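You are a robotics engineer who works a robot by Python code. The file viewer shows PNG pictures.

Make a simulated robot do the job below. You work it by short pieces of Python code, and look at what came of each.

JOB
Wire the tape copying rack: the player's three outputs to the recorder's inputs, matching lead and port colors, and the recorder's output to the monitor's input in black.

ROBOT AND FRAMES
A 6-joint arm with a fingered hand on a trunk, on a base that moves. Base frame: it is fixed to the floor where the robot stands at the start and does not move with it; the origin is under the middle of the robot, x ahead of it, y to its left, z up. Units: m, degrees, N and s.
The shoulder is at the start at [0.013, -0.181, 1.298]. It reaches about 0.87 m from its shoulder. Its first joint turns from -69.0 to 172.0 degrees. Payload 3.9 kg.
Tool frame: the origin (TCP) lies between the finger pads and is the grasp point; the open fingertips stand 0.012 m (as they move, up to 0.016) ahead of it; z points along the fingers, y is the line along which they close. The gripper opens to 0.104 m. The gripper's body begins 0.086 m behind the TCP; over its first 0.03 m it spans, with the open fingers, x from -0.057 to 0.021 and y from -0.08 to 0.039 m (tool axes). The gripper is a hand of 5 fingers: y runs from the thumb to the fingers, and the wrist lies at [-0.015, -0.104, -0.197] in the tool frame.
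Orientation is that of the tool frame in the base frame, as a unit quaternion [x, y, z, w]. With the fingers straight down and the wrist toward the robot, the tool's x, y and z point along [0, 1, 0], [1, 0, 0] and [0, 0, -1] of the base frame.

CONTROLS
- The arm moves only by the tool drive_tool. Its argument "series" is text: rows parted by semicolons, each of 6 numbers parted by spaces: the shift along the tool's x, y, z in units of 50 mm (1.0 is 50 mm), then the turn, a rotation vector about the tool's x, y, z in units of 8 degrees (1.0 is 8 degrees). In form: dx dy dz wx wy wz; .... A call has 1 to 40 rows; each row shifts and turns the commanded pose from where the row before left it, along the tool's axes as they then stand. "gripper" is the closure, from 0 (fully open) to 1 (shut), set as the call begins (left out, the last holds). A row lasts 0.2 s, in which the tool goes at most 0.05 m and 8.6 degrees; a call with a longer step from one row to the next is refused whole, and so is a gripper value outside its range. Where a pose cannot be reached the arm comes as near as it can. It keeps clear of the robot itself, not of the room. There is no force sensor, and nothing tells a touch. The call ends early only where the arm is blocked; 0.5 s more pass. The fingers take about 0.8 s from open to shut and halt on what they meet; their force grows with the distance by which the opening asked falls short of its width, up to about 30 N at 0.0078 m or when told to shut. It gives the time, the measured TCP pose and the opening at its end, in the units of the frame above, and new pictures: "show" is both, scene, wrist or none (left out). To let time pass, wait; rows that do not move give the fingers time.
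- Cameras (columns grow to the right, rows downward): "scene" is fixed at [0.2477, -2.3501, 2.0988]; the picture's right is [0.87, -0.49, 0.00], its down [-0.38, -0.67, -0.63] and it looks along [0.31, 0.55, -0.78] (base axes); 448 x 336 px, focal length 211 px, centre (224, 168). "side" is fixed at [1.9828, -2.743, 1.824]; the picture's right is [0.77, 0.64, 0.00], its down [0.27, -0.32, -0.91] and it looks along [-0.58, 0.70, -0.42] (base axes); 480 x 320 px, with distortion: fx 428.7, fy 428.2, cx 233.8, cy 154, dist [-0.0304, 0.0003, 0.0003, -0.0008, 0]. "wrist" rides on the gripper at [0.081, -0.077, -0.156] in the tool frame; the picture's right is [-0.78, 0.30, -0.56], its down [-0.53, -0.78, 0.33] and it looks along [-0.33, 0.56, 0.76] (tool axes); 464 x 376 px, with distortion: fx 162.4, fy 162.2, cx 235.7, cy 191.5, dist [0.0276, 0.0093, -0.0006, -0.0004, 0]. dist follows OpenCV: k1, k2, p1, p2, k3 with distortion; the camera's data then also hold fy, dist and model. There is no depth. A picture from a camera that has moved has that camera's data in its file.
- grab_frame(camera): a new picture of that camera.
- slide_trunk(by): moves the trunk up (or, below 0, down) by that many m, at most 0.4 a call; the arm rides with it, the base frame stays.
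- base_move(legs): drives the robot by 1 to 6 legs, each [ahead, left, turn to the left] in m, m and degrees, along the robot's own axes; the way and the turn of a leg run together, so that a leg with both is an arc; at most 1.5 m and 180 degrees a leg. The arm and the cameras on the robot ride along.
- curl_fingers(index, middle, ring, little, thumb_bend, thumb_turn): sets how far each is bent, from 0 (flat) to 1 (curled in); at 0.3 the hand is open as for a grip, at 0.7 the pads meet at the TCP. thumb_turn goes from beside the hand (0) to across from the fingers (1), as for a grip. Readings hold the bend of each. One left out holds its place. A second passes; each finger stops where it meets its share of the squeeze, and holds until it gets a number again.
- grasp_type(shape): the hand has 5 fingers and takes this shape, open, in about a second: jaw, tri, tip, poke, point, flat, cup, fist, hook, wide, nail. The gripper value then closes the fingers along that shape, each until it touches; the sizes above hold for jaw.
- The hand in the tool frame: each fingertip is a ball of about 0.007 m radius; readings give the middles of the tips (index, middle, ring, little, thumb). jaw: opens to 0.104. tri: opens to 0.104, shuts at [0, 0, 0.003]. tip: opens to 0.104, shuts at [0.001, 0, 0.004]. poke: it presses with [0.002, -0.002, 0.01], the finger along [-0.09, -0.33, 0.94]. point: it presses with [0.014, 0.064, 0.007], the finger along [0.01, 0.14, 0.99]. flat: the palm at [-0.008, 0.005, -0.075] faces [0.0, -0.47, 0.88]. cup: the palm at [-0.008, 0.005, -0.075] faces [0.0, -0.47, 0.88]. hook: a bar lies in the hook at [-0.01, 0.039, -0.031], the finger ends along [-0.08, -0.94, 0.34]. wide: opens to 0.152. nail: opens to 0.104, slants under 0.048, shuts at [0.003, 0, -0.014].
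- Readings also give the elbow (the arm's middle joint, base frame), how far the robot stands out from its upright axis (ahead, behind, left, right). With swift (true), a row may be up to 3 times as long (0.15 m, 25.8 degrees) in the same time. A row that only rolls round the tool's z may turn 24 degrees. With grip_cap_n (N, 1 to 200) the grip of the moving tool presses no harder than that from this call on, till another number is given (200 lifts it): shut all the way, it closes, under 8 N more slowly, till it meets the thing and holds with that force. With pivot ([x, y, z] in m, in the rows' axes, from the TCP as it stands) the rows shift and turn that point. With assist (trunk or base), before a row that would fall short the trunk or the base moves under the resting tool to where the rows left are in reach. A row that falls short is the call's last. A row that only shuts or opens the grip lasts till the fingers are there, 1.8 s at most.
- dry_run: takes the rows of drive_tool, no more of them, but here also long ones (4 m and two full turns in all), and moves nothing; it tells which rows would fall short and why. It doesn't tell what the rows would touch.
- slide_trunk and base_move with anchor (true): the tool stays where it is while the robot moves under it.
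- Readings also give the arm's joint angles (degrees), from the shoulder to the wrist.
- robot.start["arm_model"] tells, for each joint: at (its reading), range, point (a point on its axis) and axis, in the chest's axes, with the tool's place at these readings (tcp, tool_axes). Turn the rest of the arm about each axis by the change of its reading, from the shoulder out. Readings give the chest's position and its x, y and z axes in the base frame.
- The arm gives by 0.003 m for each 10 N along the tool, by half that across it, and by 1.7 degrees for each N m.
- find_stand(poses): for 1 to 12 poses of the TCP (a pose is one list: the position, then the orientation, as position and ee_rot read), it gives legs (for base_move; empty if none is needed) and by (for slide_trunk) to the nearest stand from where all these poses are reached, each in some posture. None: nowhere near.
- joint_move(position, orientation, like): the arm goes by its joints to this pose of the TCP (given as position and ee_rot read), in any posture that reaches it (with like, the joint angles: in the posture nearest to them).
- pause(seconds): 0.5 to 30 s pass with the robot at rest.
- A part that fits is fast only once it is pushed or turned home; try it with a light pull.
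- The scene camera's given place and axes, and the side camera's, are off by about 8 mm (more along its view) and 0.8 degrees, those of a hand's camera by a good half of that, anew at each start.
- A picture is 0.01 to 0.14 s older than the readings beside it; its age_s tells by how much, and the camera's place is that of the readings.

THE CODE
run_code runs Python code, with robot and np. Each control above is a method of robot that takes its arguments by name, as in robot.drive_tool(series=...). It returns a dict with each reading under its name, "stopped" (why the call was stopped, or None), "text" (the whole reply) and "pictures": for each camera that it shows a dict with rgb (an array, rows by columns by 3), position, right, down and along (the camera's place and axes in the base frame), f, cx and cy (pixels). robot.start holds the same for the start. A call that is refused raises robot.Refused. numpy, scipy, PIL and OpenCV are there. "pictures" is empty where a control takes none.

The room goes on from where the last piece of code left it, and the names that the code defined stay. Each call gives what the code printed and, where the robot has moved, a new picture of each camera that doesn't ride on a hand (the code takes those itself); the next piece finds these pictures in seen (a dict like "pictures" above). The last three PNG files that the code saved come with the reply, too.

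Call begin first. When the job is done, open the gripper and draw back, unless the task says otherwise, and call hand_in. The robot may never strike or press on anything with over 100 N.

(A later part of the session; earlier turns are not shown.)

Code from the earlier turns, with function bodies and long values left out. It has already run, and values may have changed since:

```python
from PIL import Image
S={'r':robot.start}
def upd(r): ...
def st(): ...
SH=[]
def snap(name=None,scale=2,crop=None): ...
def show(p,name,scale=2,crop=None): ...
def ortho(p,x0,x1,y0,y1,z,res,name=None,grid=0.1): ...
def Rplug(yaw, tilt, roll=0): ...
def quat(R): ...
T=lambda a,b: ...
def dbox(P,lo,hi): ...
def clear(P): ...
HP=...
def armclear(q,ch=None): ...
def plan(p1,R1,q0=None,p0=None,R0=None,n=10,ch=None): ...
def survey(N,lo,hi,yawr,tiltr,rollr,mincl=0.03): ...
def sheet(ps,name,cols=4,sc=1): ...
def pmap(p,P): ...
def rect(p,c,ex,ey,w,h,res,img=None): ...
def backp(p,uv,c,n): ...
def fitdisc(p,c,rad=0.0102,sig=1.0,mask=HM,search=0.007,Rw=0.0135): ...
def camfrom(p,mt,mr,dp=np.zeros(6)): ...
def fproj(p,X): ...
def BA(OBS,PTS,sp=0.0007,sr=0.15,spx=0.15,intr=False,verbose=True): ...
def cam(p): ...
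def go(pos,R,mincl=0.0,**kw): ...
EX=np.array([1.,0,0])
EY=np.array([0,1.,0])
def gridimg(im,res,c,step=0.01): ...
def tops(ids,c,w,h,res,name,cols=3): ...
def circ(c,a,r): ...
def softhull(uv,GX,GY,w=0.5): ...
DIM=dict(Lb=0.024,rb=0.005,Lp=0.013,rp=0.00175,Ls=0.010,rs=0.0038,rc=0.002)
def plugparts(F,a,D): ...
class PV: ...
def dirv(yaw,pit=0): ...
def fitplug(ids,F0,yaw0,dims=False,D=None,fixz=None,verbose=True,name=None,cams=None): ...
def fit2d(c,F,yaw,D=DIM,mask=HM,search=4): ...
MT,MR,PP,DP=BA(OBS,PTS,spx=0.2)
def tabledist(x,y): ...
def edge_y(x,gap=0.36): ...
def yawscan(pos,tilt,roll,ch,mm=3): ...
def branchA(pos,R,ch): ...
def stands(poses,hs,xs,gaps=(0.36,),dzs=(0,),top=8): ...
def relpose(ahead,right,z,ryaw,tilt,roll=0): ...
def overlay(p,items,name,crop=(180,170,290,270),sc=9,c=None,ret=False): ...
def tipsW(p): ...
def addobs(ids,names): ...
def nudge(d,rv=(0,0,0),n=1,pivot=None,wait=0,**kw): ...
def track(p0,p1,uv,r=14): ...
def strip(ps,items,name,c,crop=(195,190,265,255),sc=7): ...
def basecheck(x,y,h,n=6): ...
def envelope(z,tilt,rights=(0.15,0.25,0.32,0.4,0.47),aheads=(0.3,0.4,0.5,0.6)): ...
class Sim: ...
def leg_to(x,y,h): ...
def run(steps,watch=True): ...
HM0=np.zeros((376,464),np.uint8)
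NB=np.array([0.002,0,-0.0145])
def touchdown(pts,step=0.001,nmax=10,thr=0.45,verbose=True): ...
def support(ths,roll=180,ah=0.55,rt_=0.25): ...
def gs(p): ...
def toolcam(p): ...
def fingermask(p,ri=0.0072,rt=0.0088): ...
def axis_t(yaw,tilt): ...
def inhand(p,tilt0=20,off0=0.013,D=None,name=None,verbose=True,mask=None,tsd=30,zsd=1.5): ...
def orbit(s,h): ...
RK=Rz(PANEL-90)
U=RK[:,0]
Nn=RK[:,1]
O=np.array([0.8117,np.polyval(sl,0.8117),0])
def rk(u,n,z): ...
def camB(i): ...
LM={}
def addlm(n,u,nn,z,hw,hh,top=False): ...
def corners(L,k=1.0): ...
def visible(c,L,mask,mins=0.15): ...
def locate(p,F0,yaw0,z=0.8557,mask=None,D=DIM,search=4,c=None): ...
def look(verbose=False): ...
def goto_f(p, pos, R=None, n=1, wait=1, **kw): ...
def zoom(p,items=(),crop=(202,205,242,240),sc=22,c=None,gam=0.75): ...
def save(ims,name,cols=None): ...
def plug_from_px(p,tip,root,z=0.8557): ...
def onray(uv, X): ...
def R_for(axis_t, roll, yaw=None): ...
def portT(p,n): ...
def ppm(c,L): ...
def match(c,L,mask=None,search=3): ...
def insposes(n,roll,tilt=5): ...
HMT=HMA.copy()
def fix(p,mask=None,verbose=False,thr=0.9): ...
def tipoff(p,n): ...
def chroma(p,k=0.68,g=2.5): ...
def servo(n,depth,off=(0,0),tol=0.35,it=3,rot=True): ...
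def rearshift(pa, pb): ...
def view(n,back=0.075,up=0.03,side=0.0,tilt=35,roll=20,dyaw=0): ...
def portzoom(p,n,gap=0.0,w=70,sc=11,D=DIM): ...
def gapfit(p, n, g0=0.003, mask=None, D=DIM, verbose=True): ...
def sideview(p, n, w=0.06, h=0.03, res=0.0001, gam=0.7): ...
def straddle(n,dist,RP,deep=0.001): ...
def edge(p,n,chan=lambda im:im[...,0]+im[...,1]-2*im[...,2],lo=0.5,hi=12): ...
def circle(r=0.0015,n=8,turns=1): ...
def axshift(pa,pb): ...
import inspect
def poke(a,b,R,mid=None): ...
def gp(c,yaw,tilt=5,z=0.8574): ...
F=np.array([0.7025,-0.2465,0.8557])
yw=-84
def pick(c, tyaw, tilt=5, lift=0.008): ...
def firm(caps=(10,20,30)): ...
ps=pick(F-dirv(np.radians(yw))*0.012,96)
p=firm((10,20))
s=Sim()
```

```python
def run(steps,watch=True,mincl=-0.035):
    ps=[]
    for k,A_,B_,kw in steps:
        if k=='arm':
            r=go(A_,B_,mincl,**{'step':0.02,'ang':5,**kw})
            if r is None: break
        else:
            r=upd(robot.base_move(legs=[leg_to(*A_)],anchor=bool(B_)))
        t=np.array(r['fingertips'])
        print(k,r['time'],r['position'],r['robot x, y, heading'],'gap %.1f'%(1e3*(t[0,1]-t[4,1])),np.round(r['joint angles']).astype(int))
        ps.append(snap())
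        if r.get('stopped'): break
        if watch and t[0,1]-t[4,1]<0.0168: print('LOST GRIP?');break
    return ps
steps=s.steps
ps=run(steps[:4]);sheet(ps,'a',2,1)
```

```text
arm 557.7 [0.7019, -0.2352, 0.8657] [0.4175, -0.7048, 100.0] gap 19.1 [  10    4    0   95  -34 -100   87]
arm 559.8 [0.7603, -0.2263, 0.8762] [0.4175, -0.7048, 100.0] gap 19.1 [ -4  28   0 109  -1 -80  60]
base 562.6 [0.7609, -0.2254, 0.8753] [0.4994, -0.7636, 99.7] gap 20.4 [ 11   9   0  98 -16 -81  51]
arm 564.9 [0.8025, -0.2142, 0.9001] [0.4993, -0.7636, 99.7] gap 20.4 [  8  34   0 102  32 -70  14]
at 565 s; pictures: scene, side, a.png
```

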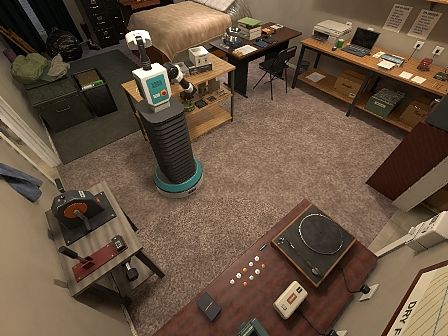

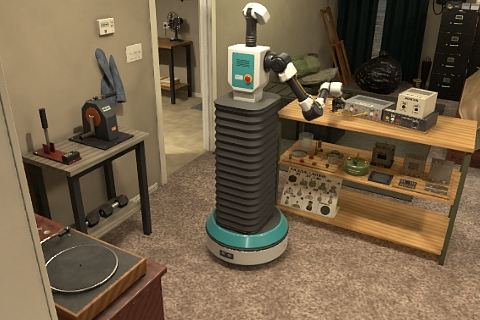

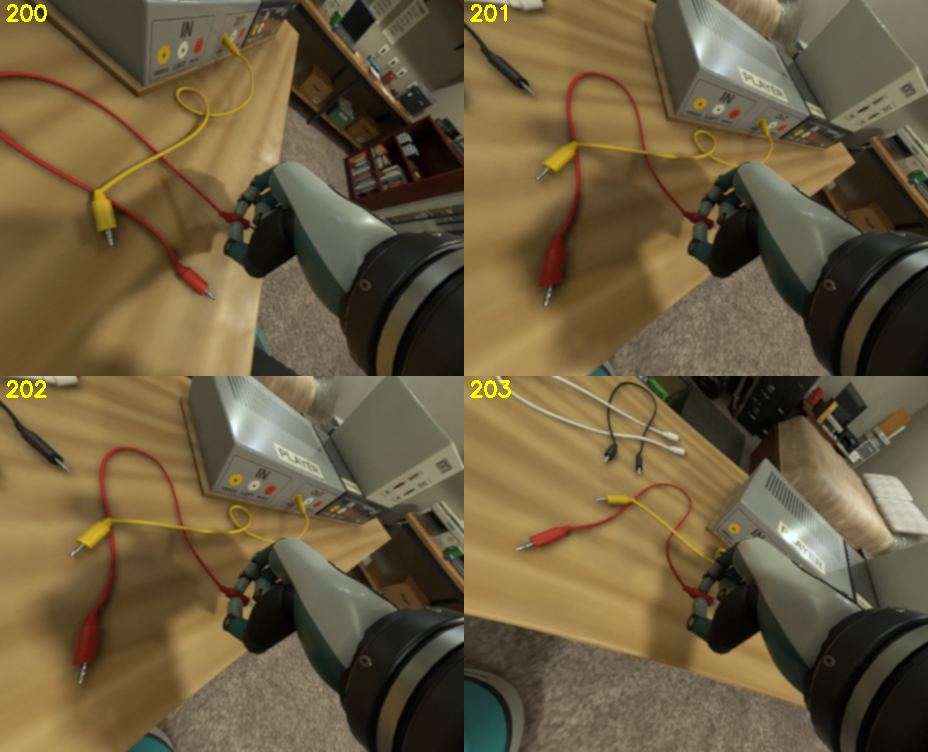

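```python
ps=run(steps[4:8]);sheet(ps,'a',2,1)
p=look(True);ortho(p['fix'],0.5,1.25,-0.36,0.1,0.853,0.0008,'b',0.05);
```

```text
base 567.6 [0.9961, -0.1791, 0.8996] [0.6987, -0.7275, 100.3] gap 20.4 [  8  34   0 102  32 -70  14]
arm 570.5 [1.042, -0.1733, 0.9065] [0.6987, -0.7275, 100.3] gap 20.4 [ 20  44   0  82  70 -77 -38]
base 572.9 [1.04, -0.1756, 0.9072] [0.7612, -0.6788, 103.8] gap 20.4 [ -2  56   0 105  73 -62 -21]
arm 573.9 [1.0702, -0.1528, 0.8845] [0.7611, -0.6788, 103.8] gap 20.4 [ 11  49   0  87  79 -76 -47]
fix 208 9 dp [0.4 2.6 0.2] [ 0.02 -0.04 -0.07] med px 0.03
at 575 s; pictures: scene, side, a.png, b.png
```

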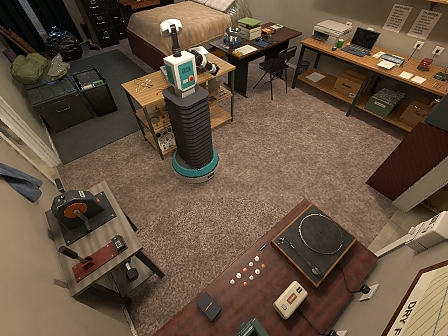

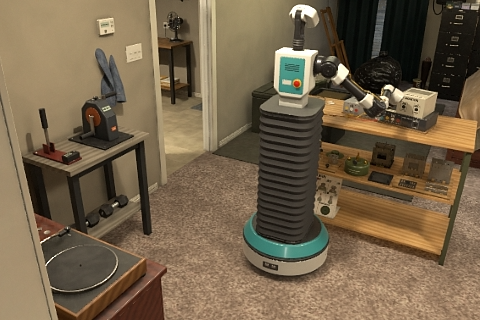

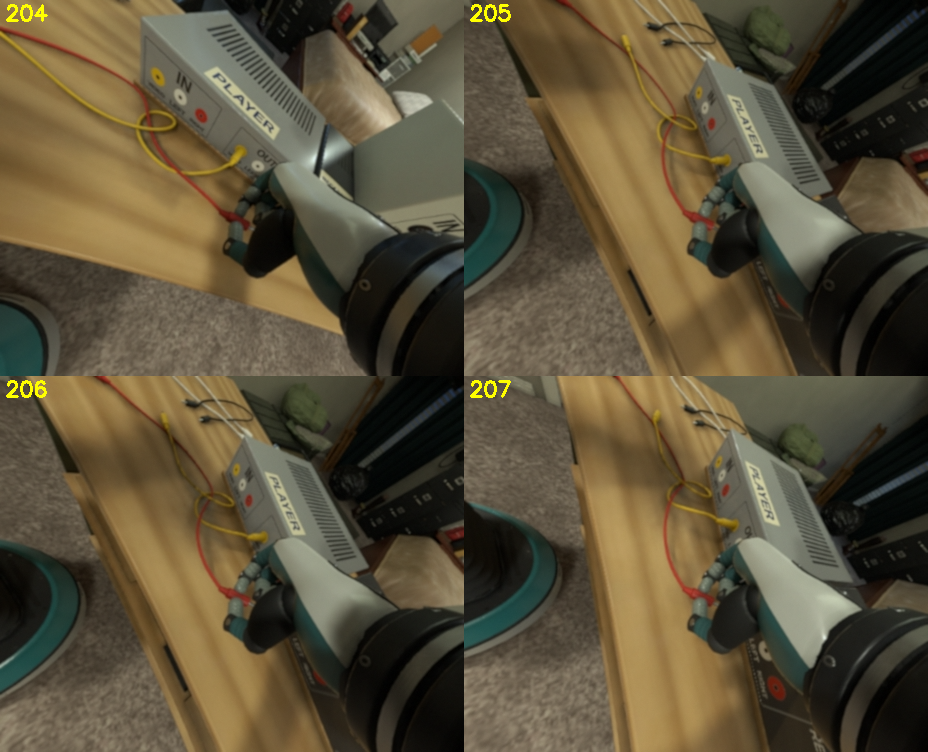

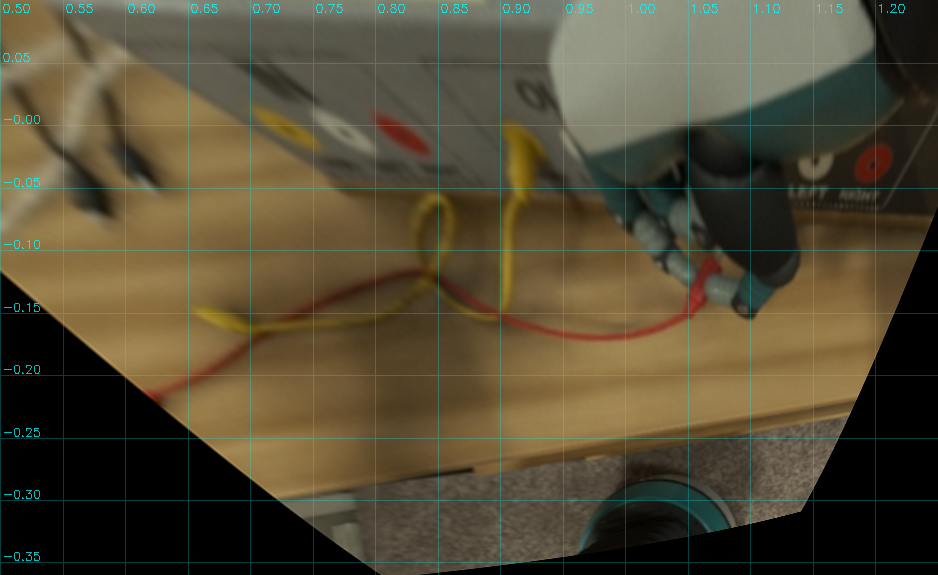

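```python
def setdown(c,tyaw=None,tilt=5):
    p=look();R=p['fR'] if tyaw is None else Rplug(tyaw,tilt)
    goto_f(p,np.r_[c[:2],0.866]-R@NB,R,n=4,wait=1);p=look()
    goto_f(p,np.r_[c[:2],0.8572]-p['fR']@NB,None,n=3,wait=1);p1=snap()
    upd(robot.drive_tool(series='0 0 0 0 0 0;0 0 0 0 0 0',gripper=1,grip_cap_n=5))
    upd(robot.drive_tool(series='0 0 0 0 0 0',gripper=0.76));p2=snap();print(gs(p2))
    nudge([0,0,0.012],n=2);nudge([0,0,0.025],n=2,wait=1);p3=look(True)
    return p1,p2,p3
ps=setdown([1.075,-0.158])
save([zoom(q,crop=(185,175,285,275),sc=4) for q in ps],'a')
p=ps[-1]
Image.fromarray(gridimg(rect(p['fix'],[1.06,-0.16,0.8557],EX,EY,0.2,0.16,0.0002),0.0002,[1.06,-0.16])).save('b.png')
```

```text
('gap 44.4', [0.0019, 0.0206, -0.013], [0.0017, -0.0237, -0.0153])
fix 213 9 dp [-0.1  1.  -0.3] [ 0.03 -0.09 -0.12] med px 0.02
at 584 s; pictures: scene, side, a.png, b.png
```

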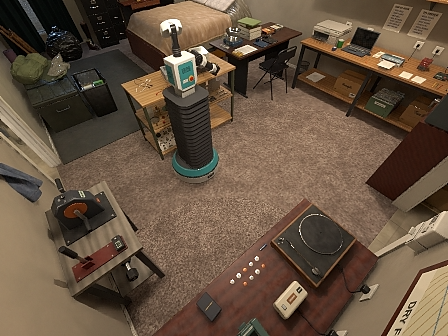

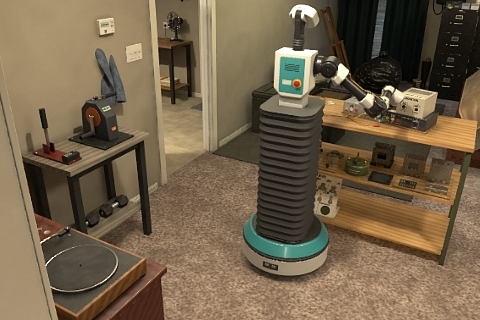

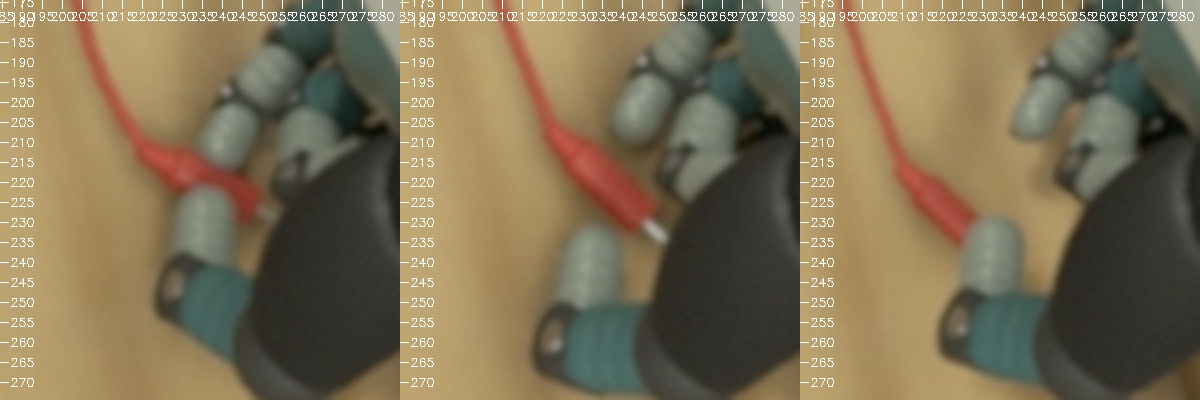

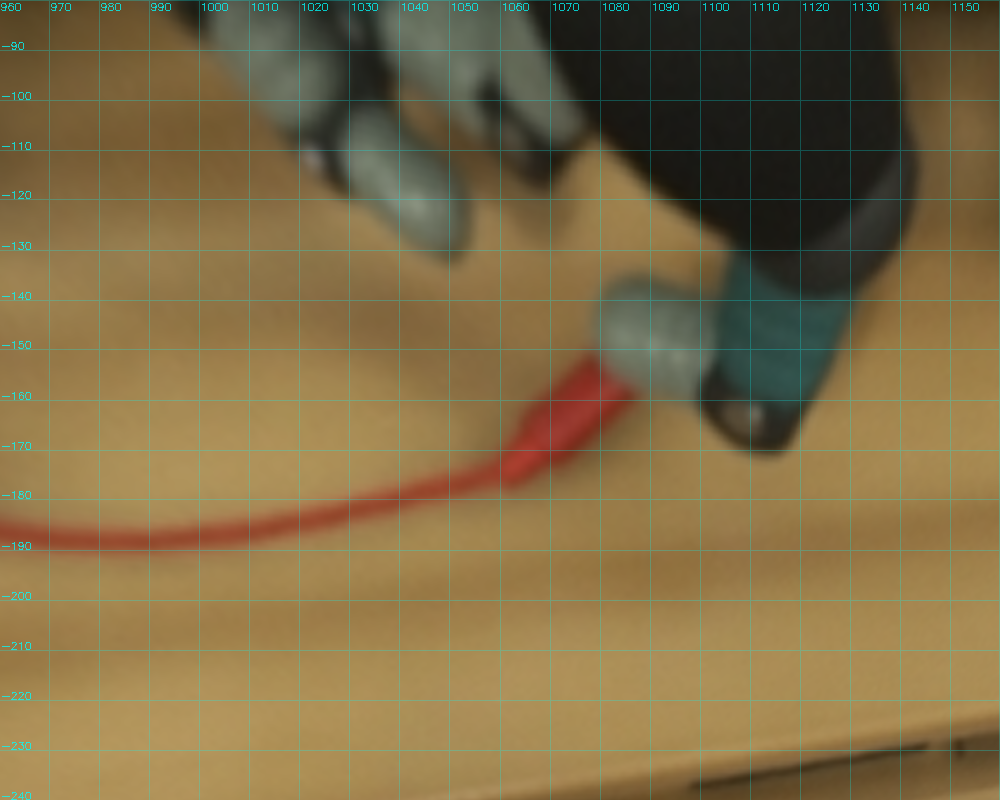

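```python
o=stands([gp([1.078,-0.160],43)]+insposes('rIr',0),range(70,125,5),np.arange(0.54,0.9,0.04),gaps=(0.35,),dzs=(0,-0.05,-0.1),top=10)
for bx,by,h in [(0.66,-0.66,90),(0.62,-0.667,100)]:
    s=Sim();s.arm(*gp([1.06,-0.18],238,z=0.95)).base(0.68,-0.72,100,True).arm(*gp([1.03,-0.18],170,z=0.95)).arm(*gp([1.03,-0.18],100,z=0.95)).base(bx,by,h,True).arm(*gp([1.078,-0.160],43,z=0.89));print()
```

```text
(15, 95, 0.62, -0.666, 0, [[43, 17, 35, -19, -100, 130], [46, 26, 32, -19, -71, 87], [28, 30, 59, -10, -83, 87]], 0.027)
(14, 90, 0.66, -0.659, 0, [[44, 8, 36, -25, -101, 131], [46, 18, 37, -24, -75, 88], [31, 20, 62, -19, -86, 86]], 0.027)
(14, 105, 0.58, -0.673, 0, [[34, 32, 41, -5, -101, 130], [38, 40, 33, -6, -69, 87], [14, 47, 62, 9, -81, 95]], 0.027)
(13, 80, 0.74, -0.646, 0, [[47, -9, 31, -35, -102, 136], [46, 0, 40, -37, -79, 90], [34, 1, 62, -35, -87, 84]], 0.027)
(13, 85, 0.7, -0.653, 0, [[46, 0, 34, -30, -102, 133], [46, 9, 40, -30, -78, 89], [33, 11, 63, -27, -87, 85]], 0.027)
(11, 100, 0.62, -0.666, 0, [[36, 23, 44, -13, -104, 130], [38, 32, 42, -11, -76, 88], [20, 38, 66, -2, -86, 92]], 0.027)
(11, 110, 0.58, -0.673, 0, [[25, 38, 50, 5, -104, 133], [26, 47, 42, 5, -73, 91], [0, 57, 68, 21, -79, 104]], 0.027)
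(11, 80, 0.66, -0.659, -0.05, [[55, -1, 26, -32, -101, 129], [58, 7, 26, -32, -74, 86], [43, 9, 55, -28, -86, 79]], 0.027)
(10, 80, 0.78, -0.639, 0, [[44, -13, 37, -38, -105, 137], [42, -4, 47, -39, -83, 90], [31, -4, 67, -39, -89, 84]], 0.027)
(10, 75, 0.7, -0.653, -0.05, [[55, -10, 25, -36, -102, 132], [57, -1, 29, -37, -77, 87], [43, 0, 56, -35, -87, 79]], 0.027)
arm m 41 cl 0.004 [  1  61 100  87 -69 -37] tcp [ 1.06  -0.179  0.935] base [  0.761  -0.679 103.8  ] gap 0.386 ahead/right [0.41 0.41]
anch m 27 cl 0.048 [ 26  48  73  78 -88 -56] tcp [ 1.06  -0.179  0.935] base [  0.68  -0.72 100.  ] gap 0.413 ahead/right [0.47 0.47]
arm m 35 cl 0.047 [  3  43 105  30 -70  33] tcp [ 1.031 -0.18   0.935] base [  0.68  -0.72 100.  ] gap 0.413 ahead/right [0.47 0.44]
arm m 13 cl 0.049 [  22   16   89  -22 -102   80] tcp [ 1.03  -0.181  0.935] base [  0.68  -0.72 100.  ] gap 0.413 ahead/right [0.47 0.44]
anch m 13 cl 0.055 [  20    7   94  -29 -100   71] tcp [ 1.03  -0.181  0.935] base [ 0.66 -0.66 90.  ] gap 0.351 ahead/right [0.48 0.37]
arm m 7 cl -0.005 [  43    9   43  -25 -107  128] tcp [ 1.077 -0.16   0.875] base [ 0.66 -0.66 90.  ] gap 0.351 ahead/right [0.5  0.42]

arm m 41 cl 0.004 [  1  61 100  87 -69 -37] tcp [ 1.06  -0.179  0.935] base [  0.761  -0.679 103.8  ] gap 0.386 ahead/right [0.41 0.41]
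anch m 27 cl 0.048 [ 26  48  73  78 -88 -56] tcp [ 1.06  -0.179  0.935] base [  0.68  -0.72 100.  ] gap 0.413 ahead/right [0.47 0.47]
arm m 35 cl 0.047 [  3  43 105  30 -70  33] tcp [ 1.031 -0.18   0.935] base [  0.68  -0.72 100.  ] gap 0.413 ahead/right [0.47 0.44]
arm m 13 cl 0.049 [  22   16   89  -22 -102   80] tcp [ 1.03  -0.181  0.935] base [  0.68  -0.72 100.  ] gap 0.413 ahead/right [0.47 0.44]
anch m 11 cl 0.055 [   9   30  101   -7 -104   86] tcp [ 1.03  -0.181  0.935] base [  0.62   -0.667 100.   ] gap 0.351 ahead/right [0.41 0.49]
arm m 4 cl -0.005 [  35   24   51  -12 -110  128] tcp [ 1.077 -0.16   0.875] base [  0.62   -0.667 100.   ] gap 0.351 ahead/right [0.42 0.54]
at 584 s; pictures: none, as the robot has not moved
```

```python
s=Sim();s.arm(*gp([1.06,-0.18],238,z=0.95)).base(0.68,-0.72,100,True).arm(*gp([1.03,-0.18],170,z=0.95)).arm(*gp([1.03,-0.18],95,z=0.94)).base(0.64,-0.667,93,True).arm(*gp([1.074,-0.168],45,z=0.882))
if s.ok: ps=run(s.steps,watch=False)
upd(robot.drive_tool(series='0 0 0 0 0 0',gripper=0.78,grip_cap_n=5))
p=look(True);st()
Image.fromarray(gridimg(rect(p['fix'],[1.078,-0.16,0.8557],EX,EY,0.1,0.08,0.0001),0.0001,[1.078,-0.16])).save('b.png')
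F,yw=locate(p,[1.087,-0.151,0.8557],43,mask=np.maximum(HM0,fingermask(p)))
overlay(p,[(F,dirv(np.radians(yw)))],'a',crop=(180,170,290,270),sc=6,c=p['fix'])
```

```text
arm m 41 cl 0.004 [  1  61 100  87 -69 -37] tcp [ 1.06  -0.179  0.935] base [  0.761  -0.679 103.8  ] gap 0.386 ahead/right [0.41 0.41]
anch m 27 cl 0.048 [ 26  48  73  78 -88 -56] tcp [ 1.06  -0.179  0.935] base [  0.68  -0.72 100.  ] gap 0.413 ahead/right [0.47 0.47]
arm m 35 cl 0.047 [  3  43 105  30 -70  33] tcp [ 1.031 -0.18   0.935] base [  0.68  -0.72 100.  ] gap 0.413 ahead/right [0.47 0.44]
arm m 12 cl 0.045 [  23   15   85  -23 -103   85] tcp [ 1.03  -0.181  0.925] base [  0.68  -0.72 100.  ] gap 0.413 ahead/right [0.47 0.44]
anch m 12 cl 0.045 [  20   13   91  -24 -102   79] tcp [ 1.03  -0.181  0.925] base [ 0.64  -0.667 93.   ] gap 0.354 ahead/right [0.47 0.41]
arm m 7 cl -0.013 [  40   14   47  -22 -107  126] tcp [ 1.073 -0.169  0.867] base [ 0.64  -0.667 93.   ] gap 0.354 ahead/right [0.48 0.46]
arm 585.1 [1.061, -0.1782, 0.9349] [0.7611, -0.6788, 103.8] gap 39.3 [  1  62   0 101  87 -68 -36]
base 587.4 [1.0587, -0.1783, 0.9347] [0.6791, -0.7222, 100.5] gap 39.3 [ 26  48   0  74  77 -88 -54]
arm 590.7 [1.0311, -0.1809, 0.9371] [0.6794, -0.7221, 100.5] gap 39.3 [  3  44   0 106  30 -70  35]
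arm 594.1 [1.0293, -0.1796, 0.9249] [0.6794, -0.7221, 100.5] gap 39.3 [  24   15    0   85  -24 -103   84]
base 596.0 [1.0312, -0.1797, 0.9234] [0.6401, -0.6664, 92.7] gap 39.3 [  20   13    0   92  -25 -102   79]
arm 598.7 [1.0731, -0.1683, 0.8668] [0.6403, -0.6666, 92.7] gap 39.3 [  40   13    0   49  -22 -108  126]
fix: only []
t 599.9 pos [1.073, -0.1685, 0.8667] q [0.923, 0.383, 0.039, -0.016] w 0.0226 J [39.7, 13.3, 0.0, 49.1, -22.3, -108.1, 125.5] elbow [0.8866, -0.4134, 1.0663]
F [ 1.0869 -0.1509  0.8557] yaw 38.3 rms 4.5 frac 0.85
at 600 s; pictures: scene, side, b.png, a.png
```

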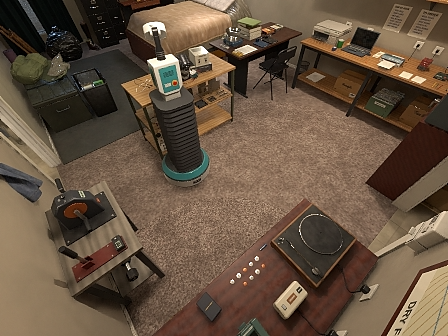

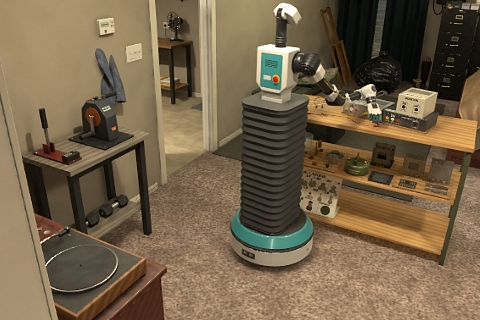

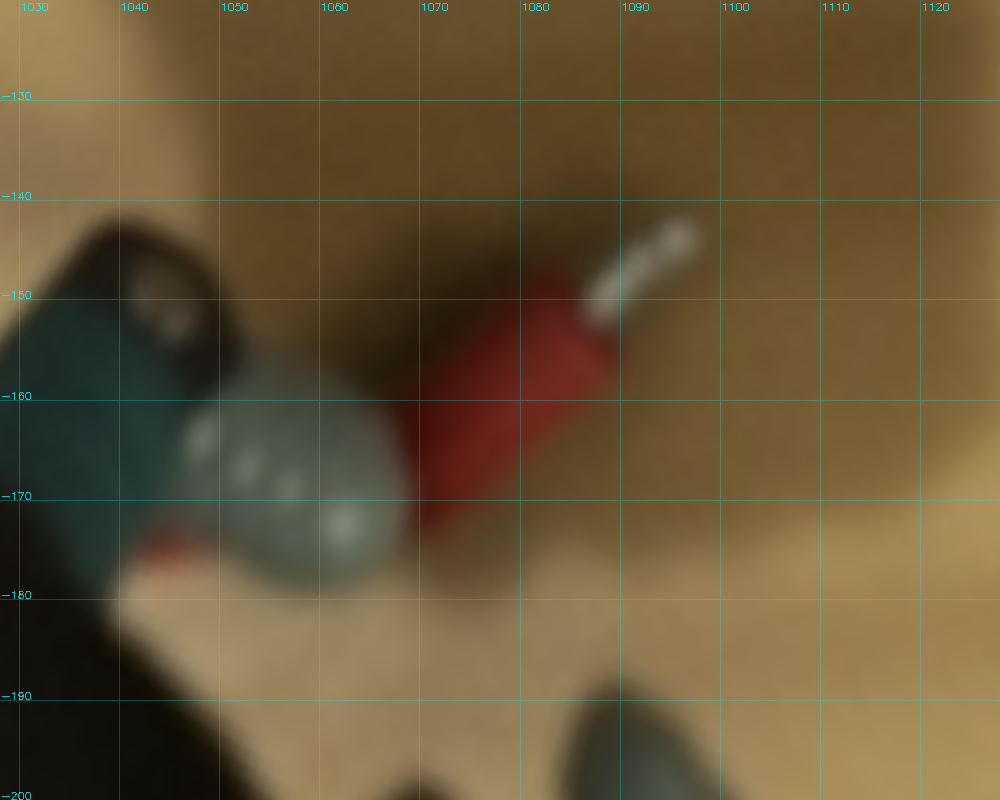

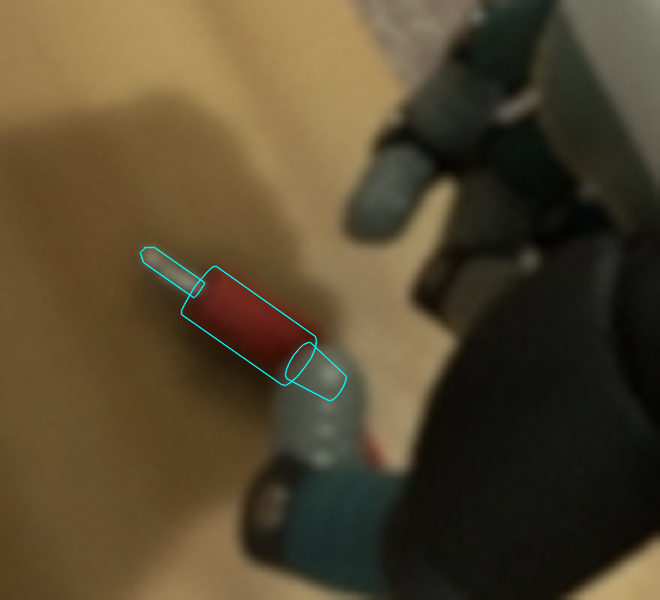

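```python
yw=40.5
ps=list(pick(F-dirv(np.radians(yw))*0.015,yw))
ps.append(firm())
save([zoom(q,crop=(195,185,275,255),sc=6) for q in ps],'a',2)
```

```text
fix: only []
hover err [0.6 0.6 1.9]
('gap 23.1', [0.0038, 0.0103, -0.0145], [0.0033, -0.0127, -0.016])
('gap 21.8', [0.0044, 0.0088, -0.0122], [0.0022, -0.0127, -0.0153])
10 ('gap 21.4', [0.0035, 0.0092, -0.0138], [0.0018, -0.0121, -0.0143])
20 ('gap 21.6', [0.0035, 0.0092, -0.0138], [0.0016, -0.0121, -0.0166])
30 ('gap 19.6', [0.0039, 0.0076, -0.0126], [0.0016, -0.0115, -0.0164])
at 607 s; pictures: scene, side, a.png
```

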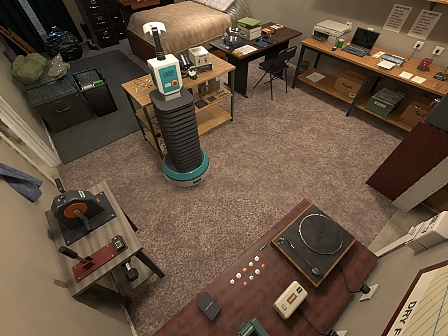

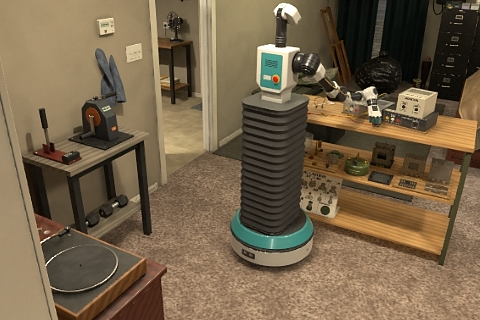

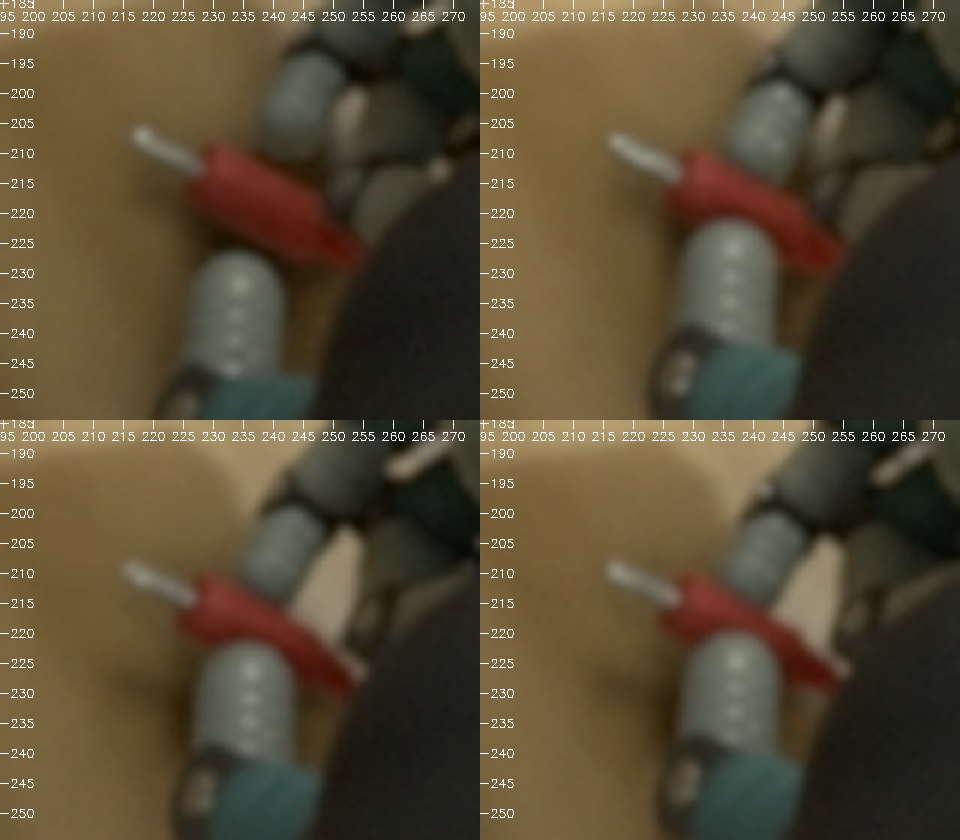

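```python
n='rIr'
F_,a_=inhand(ps[-1],6,0.014,tsd=0.3,zsd=0.5)
TT=F_+a_*DIM['Lp'];AX_=a_;RI=R_for(axis_t(np.radians(-1.5),np.radians(5.9)),0)
s=Sim();s.arm(*gp([1.085,-0.165],55,z=0.885)).arm(PP[n]-Nn*0.05-RI@TT,RI)
pp=run(s.steps)
p=look(True);print(tipoff(p,n))
F_,a_=inhand(p,6,0.014,tsd=0.3,zsd=0.5)
save([zoom(ps[-1],[(F_,a_)],crop=(208,200,258,238),sc=12),zoom(p,[(F_,a_)],crop=(208,200,258,238),sc=12)],'a');show(p,'b',2)
```

```text
227 along 14.4 y -1.1 out 1.2 yaw 1.9 tilt 6.1 sd [0.2 0.3 0.5 0.4 0.3] rms 9.4 tip [ 0.0303 -0.0017 -0.0104]
arm m 11 cl -0.03 [  36   14   53  -24 -104  116] tcp [ 1.085 -0.166  0.87 ] base [ 0.64  -0.667 92.7  ] gap 0.354 ahead/right [0.48 0.47]
arm m 14 cl -0.009 [ 28  26  63 -14 -86  89] tcp [ 1.173 -0.159  0.883] base [ 0.64  -0.667 92.7  ] gap 0.354 ahead/right [0.48 0.56]
arm 608.0 [1.085, -0.1653, 0.8711] [0.6403, -0.6666, 92.7] gap 19.1 [  36   14    0   55  -24 -105  116]
arm 609.9 [1.174, -0.1599, 0.8849] [0.6403, -0.6667, 92.7] gap 19.1 [ 28  26   0  65 -13 -87  88]
fix: only ['topr2']
[  0.6 -51.3   1.9]
230 along 14.8 y -0.0 out 2.0 yaw -4.5 tilt 6.1 sd [0.2 0.2 0.4 0.3 0.3] rms 8.8 tip [ 0.0305 -0.0037 -0.0095]
at 610 s; pictures: scene, side, a.png, b.png
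```

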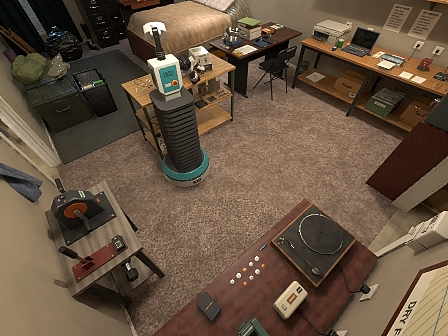

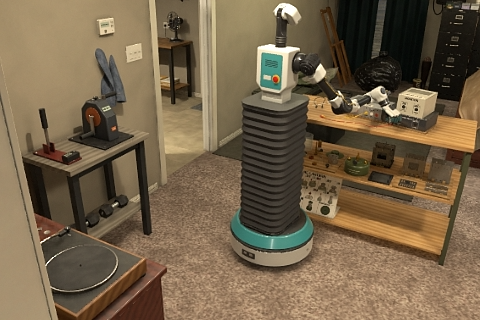

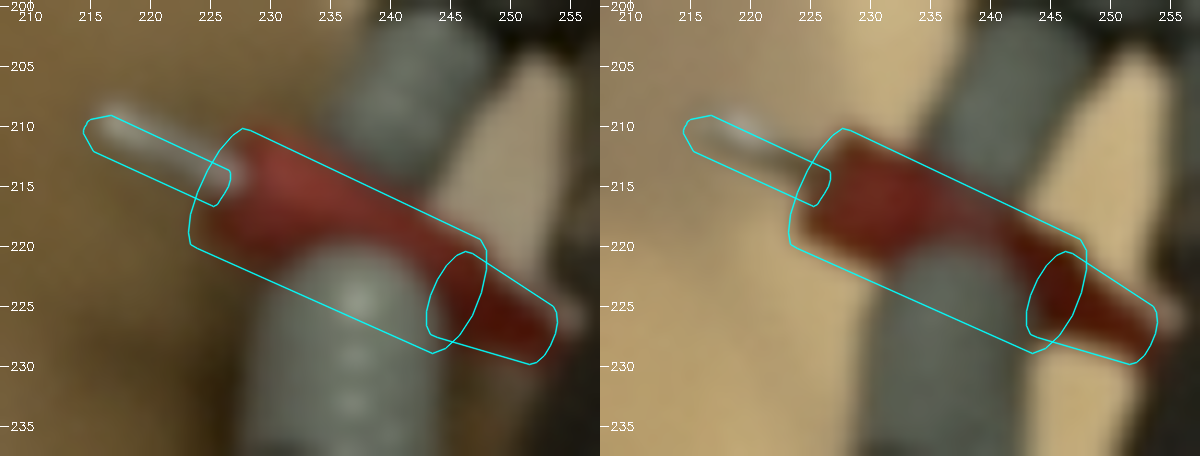

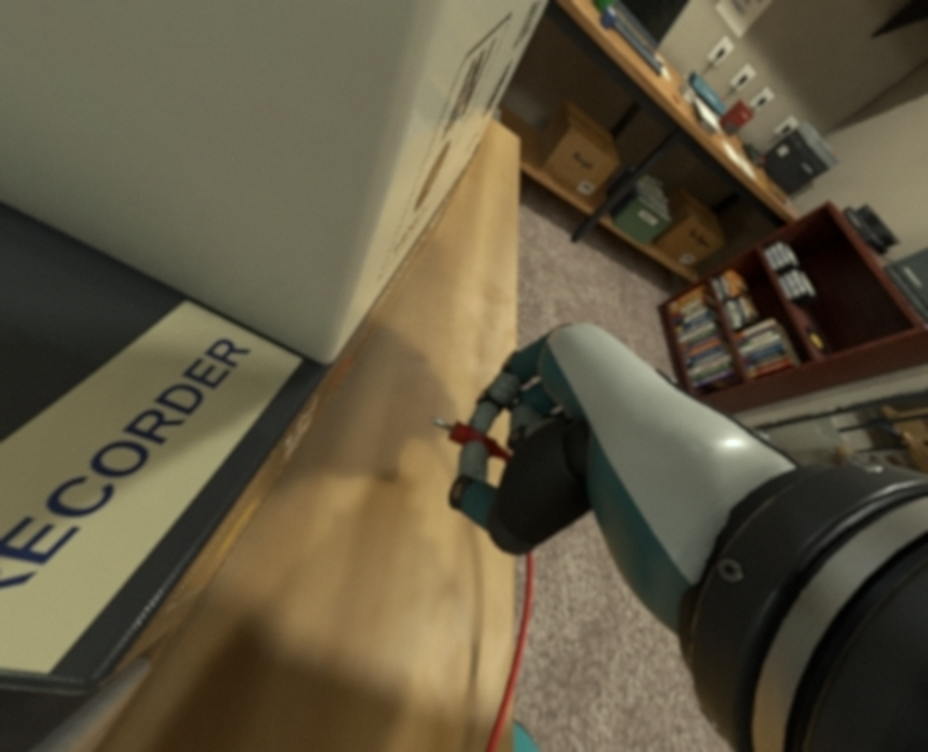

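```python
for k,L in LM.items(): print(k,np.round((L['X']-O)@RK*1e3,1),{a:(b if np.isscalar(b) else np.shape(b)) for a,b in L.items() if a!='X'})
print({k:np.round((v-O)@RK*1e3,1).tolist() for k,v in PP.items()});print(HP);print(S['r']['stands out'])
```

```text
tpI [ 34.8  -0.1 918.4] {'e1': (3,), 'e2': (3,), 'nr': (3,), 'hw': 0.016, 'hh': 0.01, 'ref': 14, 'refcam': (), 'X0': (3,)}
tpO [183.3   0.3 917.7] {'e1': (3,), 'e2': (3,), 'nr': (3,), 'hw': 0.021, 'hh': 0.01, 'ref': 18, 'refcam': (), 'X0': (3,)}
trI [329.9   0.3 918.3] {'e1': (3,), 'e2': (3,), 'nr': (3,), 'hw': 0.016, 'hh': 0.0105, 'ref': 9, 'refcam': (), 'X0': (3,)}
tR1 [405.9   0.5 924.3] {'e1': (3,), 'e2': (3,), 'nr': (3,), 'hw': 0.016, 'hh': 0.008, 'ref': 13, 'refcam': (), 'X0': (3,)}
tR2 [436.    0.1 924.5] {'e1': (3,), 'e2': (3,), 'nr': (3,), 'hw': 0.016, 'hh': 0.008, 'ref': 13, 'refcam': (), 'X0': (3,)}
trO [476.6   0.3 918.8] {'e1': (3,), 'e2': (3,), 'nr': (3,), 'hw': 0.024, 'hh': 0.011, 'ref': 13, 'refcam': (), 'X0': (3,)}
trV [476.6   0.3 877.5] {'e1': (3,), 'e2': (3,), 'nr': (3,), 'hw': 0.018, 'hh': 0.007, 'ref': 13, 'refcam': (), 'X0': (3,)}
tmI [ 387.2   -0.  1015.1] {'e1': (3,), 'e2': (3,), 'nr': (3,), 'hw': 0.016, 'hh': 0.01, 'ref': 10, 'refcam': (), 'X0': (3,)}
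tmO [ 467.4   -0.1 1015.1] {'e1': (3,), 'e2': (3,), 'nr': (3,), 'hw': 0.019, 'hh': 0.01, 'ref': 10, 'refcam': (), 'X0': (3,)}
tmV1 [387.   -0.  973.1] {'e1': (3,), 'e2': (3,), 'nr': (3,), 'hw': 0.018, 'hh': 0.007, 'ref': 13, 'refcam': (), 'X0': (3,)}
tmV2 [467.4   0.1 973.3] {'e1': (3,), 'e2': (3,), 'nr': (3,), 'hw': 0.018, 'hh': 0.007, 'ref': 10, 'refcam': (), 'X0': (3,)}
tM1 [ 402.2   -0.1 1048.6] {'e1': (3,), 'e2': (3,), 'nr': (3,), 'hw': 0.02, 'hh': 0.01, 'ref': 10, 'refcam': (), 'X0': (3,)}
tM2 [ 452.3    0.  1048.6] {'e1': (3,), 'e2': (3,), 'nr': (3,), 'hw': 0.02, 'hh': 0.01, 'ref': 10, 'refcam': (), 'X0': (3,)}
top0 [ 61.9  26.7 941.8] {'e1': (3,), 'e2': (3,), 'nr': (3,), 'hw': 0.016, 'hh': 0.02, 'ref': 11, 'refcam': (), 'X0': (3,)}
top1 [ 89.   27.2 941.8] {'e1': (3,), 'e2': (3,), 'nr': (3,), 'hw': 0.016, 'hh': 0.02, 'ref': 14, 'refcam': (), 'X0': (3,)}
top2 [114.2  27.2 941.9] {'e1': (3,), 'e2': (3,), 'nr': (3,), 'hw': 0.016, 'hh': 0.02, 'ref': 14, 'refcam': (), 'X0': (3,)}
top3 [139.4  27.2 941.8] {'e1': (3,), 'e2': (3,), 'nr': (3,), 'hw': 0.016, 'hh': 0.02, 'ref': 14, 'refcam': (), 'X0': (3,)}
top4 [163.4  27.  941.9] {'e1': (3,), 'e2': (3,), 'nr': (3,), 'hw': 0.016, 'hh': 0.02, 'ref': 18, 'refcam': (), 'X0': (3,)}
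topr0 [276.2  27.4 941.7] {'e1': (3,), 'e2': (3,), 'nr': (3,), 'hw': 0.015, 'hh': 0.02, 'ref': 15, 'refcam': (), 'X0': (3,)}
topr1 [300.6  25.8 943. ] {'e1': (3,), 'e2': (3,), 'nr': (3,), 'hw': 0.015, 'hh': 0.02, 'ref': 20, 'refcam': (), 'X0': (3,)}
topr2 [322.4  26.5 942.6] {'e1': (3,), 'e2': (3,), 'nr': (3,), 'hw': 0.015, 'hh': 0.02, 'ref': 20, 'refcam': (), 'X0': (3,)}
dpIy [  0.   -0.2 895.7] {'e1': (3,), 'e2': (3,), 'nr': (3,), 'hw': 0.0135, 'hh': 0.013, 'ref': 14, 'refcam': (), 'X0': (3,)}
dpIw [ 36.1  -0.1 895.8] {'e1': (3,), 'e2': (3,), 'nr': (3,), 'hw': 0.0135, 'hh': 0.013, 'ref': 14, 'refcam': (), 'X0': (3,)}
dpIr [ 72.1  -0.1 895.5] {'e1': (3,), 'e2': (3,), 'nr': (3,), 'hw': 0.0135, 'hh': 0.013, 'ref': 18, 'refcam': (), 'X0': (3,)}
dpOy [148.3  -0.  895.9] {'e1': (3,), 'e2': (3,), 'nr': (3,), 'hw': 0.0135, 'hh': 0.013, 'ref': 18, 'refcam': (), 'X0': (3,)}
dpOw [184.1   0.2 895.7] {'e1': (3,), 'e2': (3,), 'nr': (3,), 'hw': 0.0135, 'hh': 0.013, 'ref': 18, 'refcam': (), 'X0': (3,)}
dpOr [220.2   0.2 895.5] {'e1': (3,), 'e2': (3,), 'nr': (3,), 'hw': 0.0135, 'hh': 0.013, 'ref': 9, 'refcam': (), 'X0': (3,)}
drIy [294.5   0.2 896. ] {'e1': (3,), 'e2': (3,), 'nr': (3,), 'hw': 0.0135, 'hh': 0.013, 'ref': 9, 'refcam': (), 'X0': (3,)}
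drIw [330.5   0.2 896.1] {'e1': (3,), 'e2': (3,), 'nr': (3,), 'hw': 0.0135, 'hh': 0.013, 'ref': 9, 'refcam': (), 'X0': (3,)}
drIr [366.4   0.2 896.2] {'e1': (3,), 'e2': (3,), 'nr': (3,), 'hw': 0.0135, 'hh': 0.013, 'ref': 13, 'refcam': (), 'X0': (3,)}
dmI [387.2  -0.  992.2] {'e1': (3,), 'e2': (3,), 'nr': (3,), 'hw': 0.0135, 'hh': 0.013, 'ref': 13, 'refcam': (), 'X0': (3,)}
dmO [467.   -0.  992.3] {'e1': (3,), 'e2': (3,), 'nr': (3,), 'hw': 0.0135, 'hh': 0.013, 'ref': 10, 'refcam': (), 'X0': (3,)}
{'K1': [-233.9, -17.6, 856.3], 'K2': [-202.0, 7.2, 854.5], 'R1': [-168.6, -181.0, 854.8], 'W1': [-184.7, 127.8, 855.7], 'W2': [-216.6, 151.5, 854.7], 'Y1': [-235.2, -137.0, 856.4], 'Y2': [-205.1, -110.5, 856.8], 'mI': [387.2, -0.0, 992.2], 'mO': [467.0, -0.0, 992.3], 'pIr': [72.1, -0.1, 895.5], 'pIw': [36.1, -0.1, 895.8], 'pIy': [0.0, -0.2, 895.7], 'pOr': [220.2, 0.2, 895.5], 'pOw': [184.1, 0.2, 895.7], 'pOy': [148.3, -0.0, 895.9], 'rIr': [366.4, 0.2, 896.2], 'rIw': [330.5, 0.2, 896.1], 'rIy': [294.5, 0.2, 896.0], 'rO': [476.8, 0.3, 896.2], 'R2': [-130.0, -182.7, 854.6]}
[[ 0.     0.     0.     0.03 ]
 [ 0.     0.03  -0.04   0.035]
 [ 0.    -0.04  -0.04   0.03 ]
 [-0.03   0.01  -0.06   0.035]
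 [-0.015 -0.03  -0.1    0.055]
 [-0.015 -0.07  -0.15   0.05 ]
 [ 0.081 -0.077 -0.156  0.035]
 [-0.015 -0.104 -0.197  0.06 ]]
[0.507, 0.306, 0.29, 0.611]
at 610 s; pictures: none, as the robot has not moved
```

```python
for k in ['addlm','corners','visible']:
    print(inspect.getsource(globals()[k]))
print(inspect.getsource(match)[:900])
c=cam(p);print(np.round((c['position']-O)@RK*1e3,1))
for k in ['topr0','topr1','topr2']:
    print(k,visible(c,LM[k],HMT),match(c,LM[k],HMT,search=2),fproj(c,LM[k]['X']))
ims=[]
for cc in [c,camB(15),camB(20),cam(SH[184]),cam(SH[183])]:
    ims.append(rect(cc,rk(0.30,0.03,0.942),U,Nn,0.12,0.08,0.00025))
save(ims,'a',2)
```

```text
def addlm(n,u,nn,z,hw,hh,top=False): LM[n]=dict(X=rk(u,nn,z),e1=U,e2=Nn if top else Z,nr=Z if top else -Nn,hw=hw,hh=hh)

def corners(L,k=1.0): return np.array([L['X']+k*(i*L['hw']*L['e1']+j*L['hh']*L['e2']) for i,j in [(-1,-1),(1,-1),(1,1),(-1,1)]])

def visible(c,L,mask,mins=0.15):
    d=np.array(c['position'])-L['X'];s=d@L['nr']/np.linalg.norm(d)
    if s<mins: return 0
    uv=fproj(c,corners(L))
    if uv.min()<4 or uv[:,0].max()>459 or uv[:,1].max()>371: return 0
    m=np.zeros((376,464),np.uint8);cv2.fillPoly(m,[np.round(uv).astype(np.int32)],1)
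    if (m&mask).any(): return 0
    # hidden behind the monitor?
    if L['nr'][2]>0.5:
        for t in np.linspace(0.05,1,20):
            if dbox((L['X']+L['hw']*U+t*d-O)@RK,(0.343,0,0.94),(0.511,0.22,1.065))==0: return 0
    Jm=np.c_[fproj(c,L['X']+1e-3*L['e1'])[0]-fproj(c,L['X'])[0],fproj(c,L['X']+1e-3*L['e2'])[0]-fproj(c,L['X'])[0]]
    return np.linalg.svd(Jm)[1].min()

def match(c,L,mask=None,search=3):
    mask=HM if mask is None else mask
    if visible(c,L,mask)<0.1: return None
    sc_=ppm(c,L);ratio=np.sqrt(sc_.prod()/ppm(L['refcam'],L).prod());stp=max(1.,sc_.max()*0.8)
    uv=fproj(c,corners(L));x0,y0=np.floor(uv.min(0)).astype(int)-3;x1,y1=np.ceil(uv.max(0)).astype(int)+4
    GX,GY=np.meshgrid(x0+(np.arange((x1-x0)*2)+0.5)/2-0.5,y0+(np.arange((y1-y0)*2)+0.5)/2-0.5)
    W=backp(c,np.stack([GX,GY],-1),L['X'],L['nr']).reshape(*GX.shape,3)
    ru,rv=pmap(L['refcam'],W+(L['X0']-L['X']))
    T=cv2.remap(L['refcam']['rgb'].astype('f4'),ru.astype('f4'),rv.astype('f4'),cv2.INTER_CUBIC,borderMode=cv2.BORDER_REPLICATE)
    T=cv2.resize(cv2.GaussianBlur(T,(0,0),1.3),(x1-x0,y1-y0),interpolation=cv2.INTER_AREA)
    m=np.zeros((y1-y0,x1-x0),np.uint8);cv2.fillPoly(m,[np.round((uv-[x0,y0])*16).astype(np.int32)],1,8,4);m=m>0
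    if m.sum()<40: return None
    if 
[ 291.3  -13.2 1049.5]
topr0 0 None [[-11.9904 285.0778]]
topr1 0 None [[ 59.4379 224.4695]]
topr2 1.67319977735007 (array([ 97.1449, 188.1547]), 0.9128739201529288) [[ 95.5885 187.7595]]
at 610 s; pictures: a.png
```

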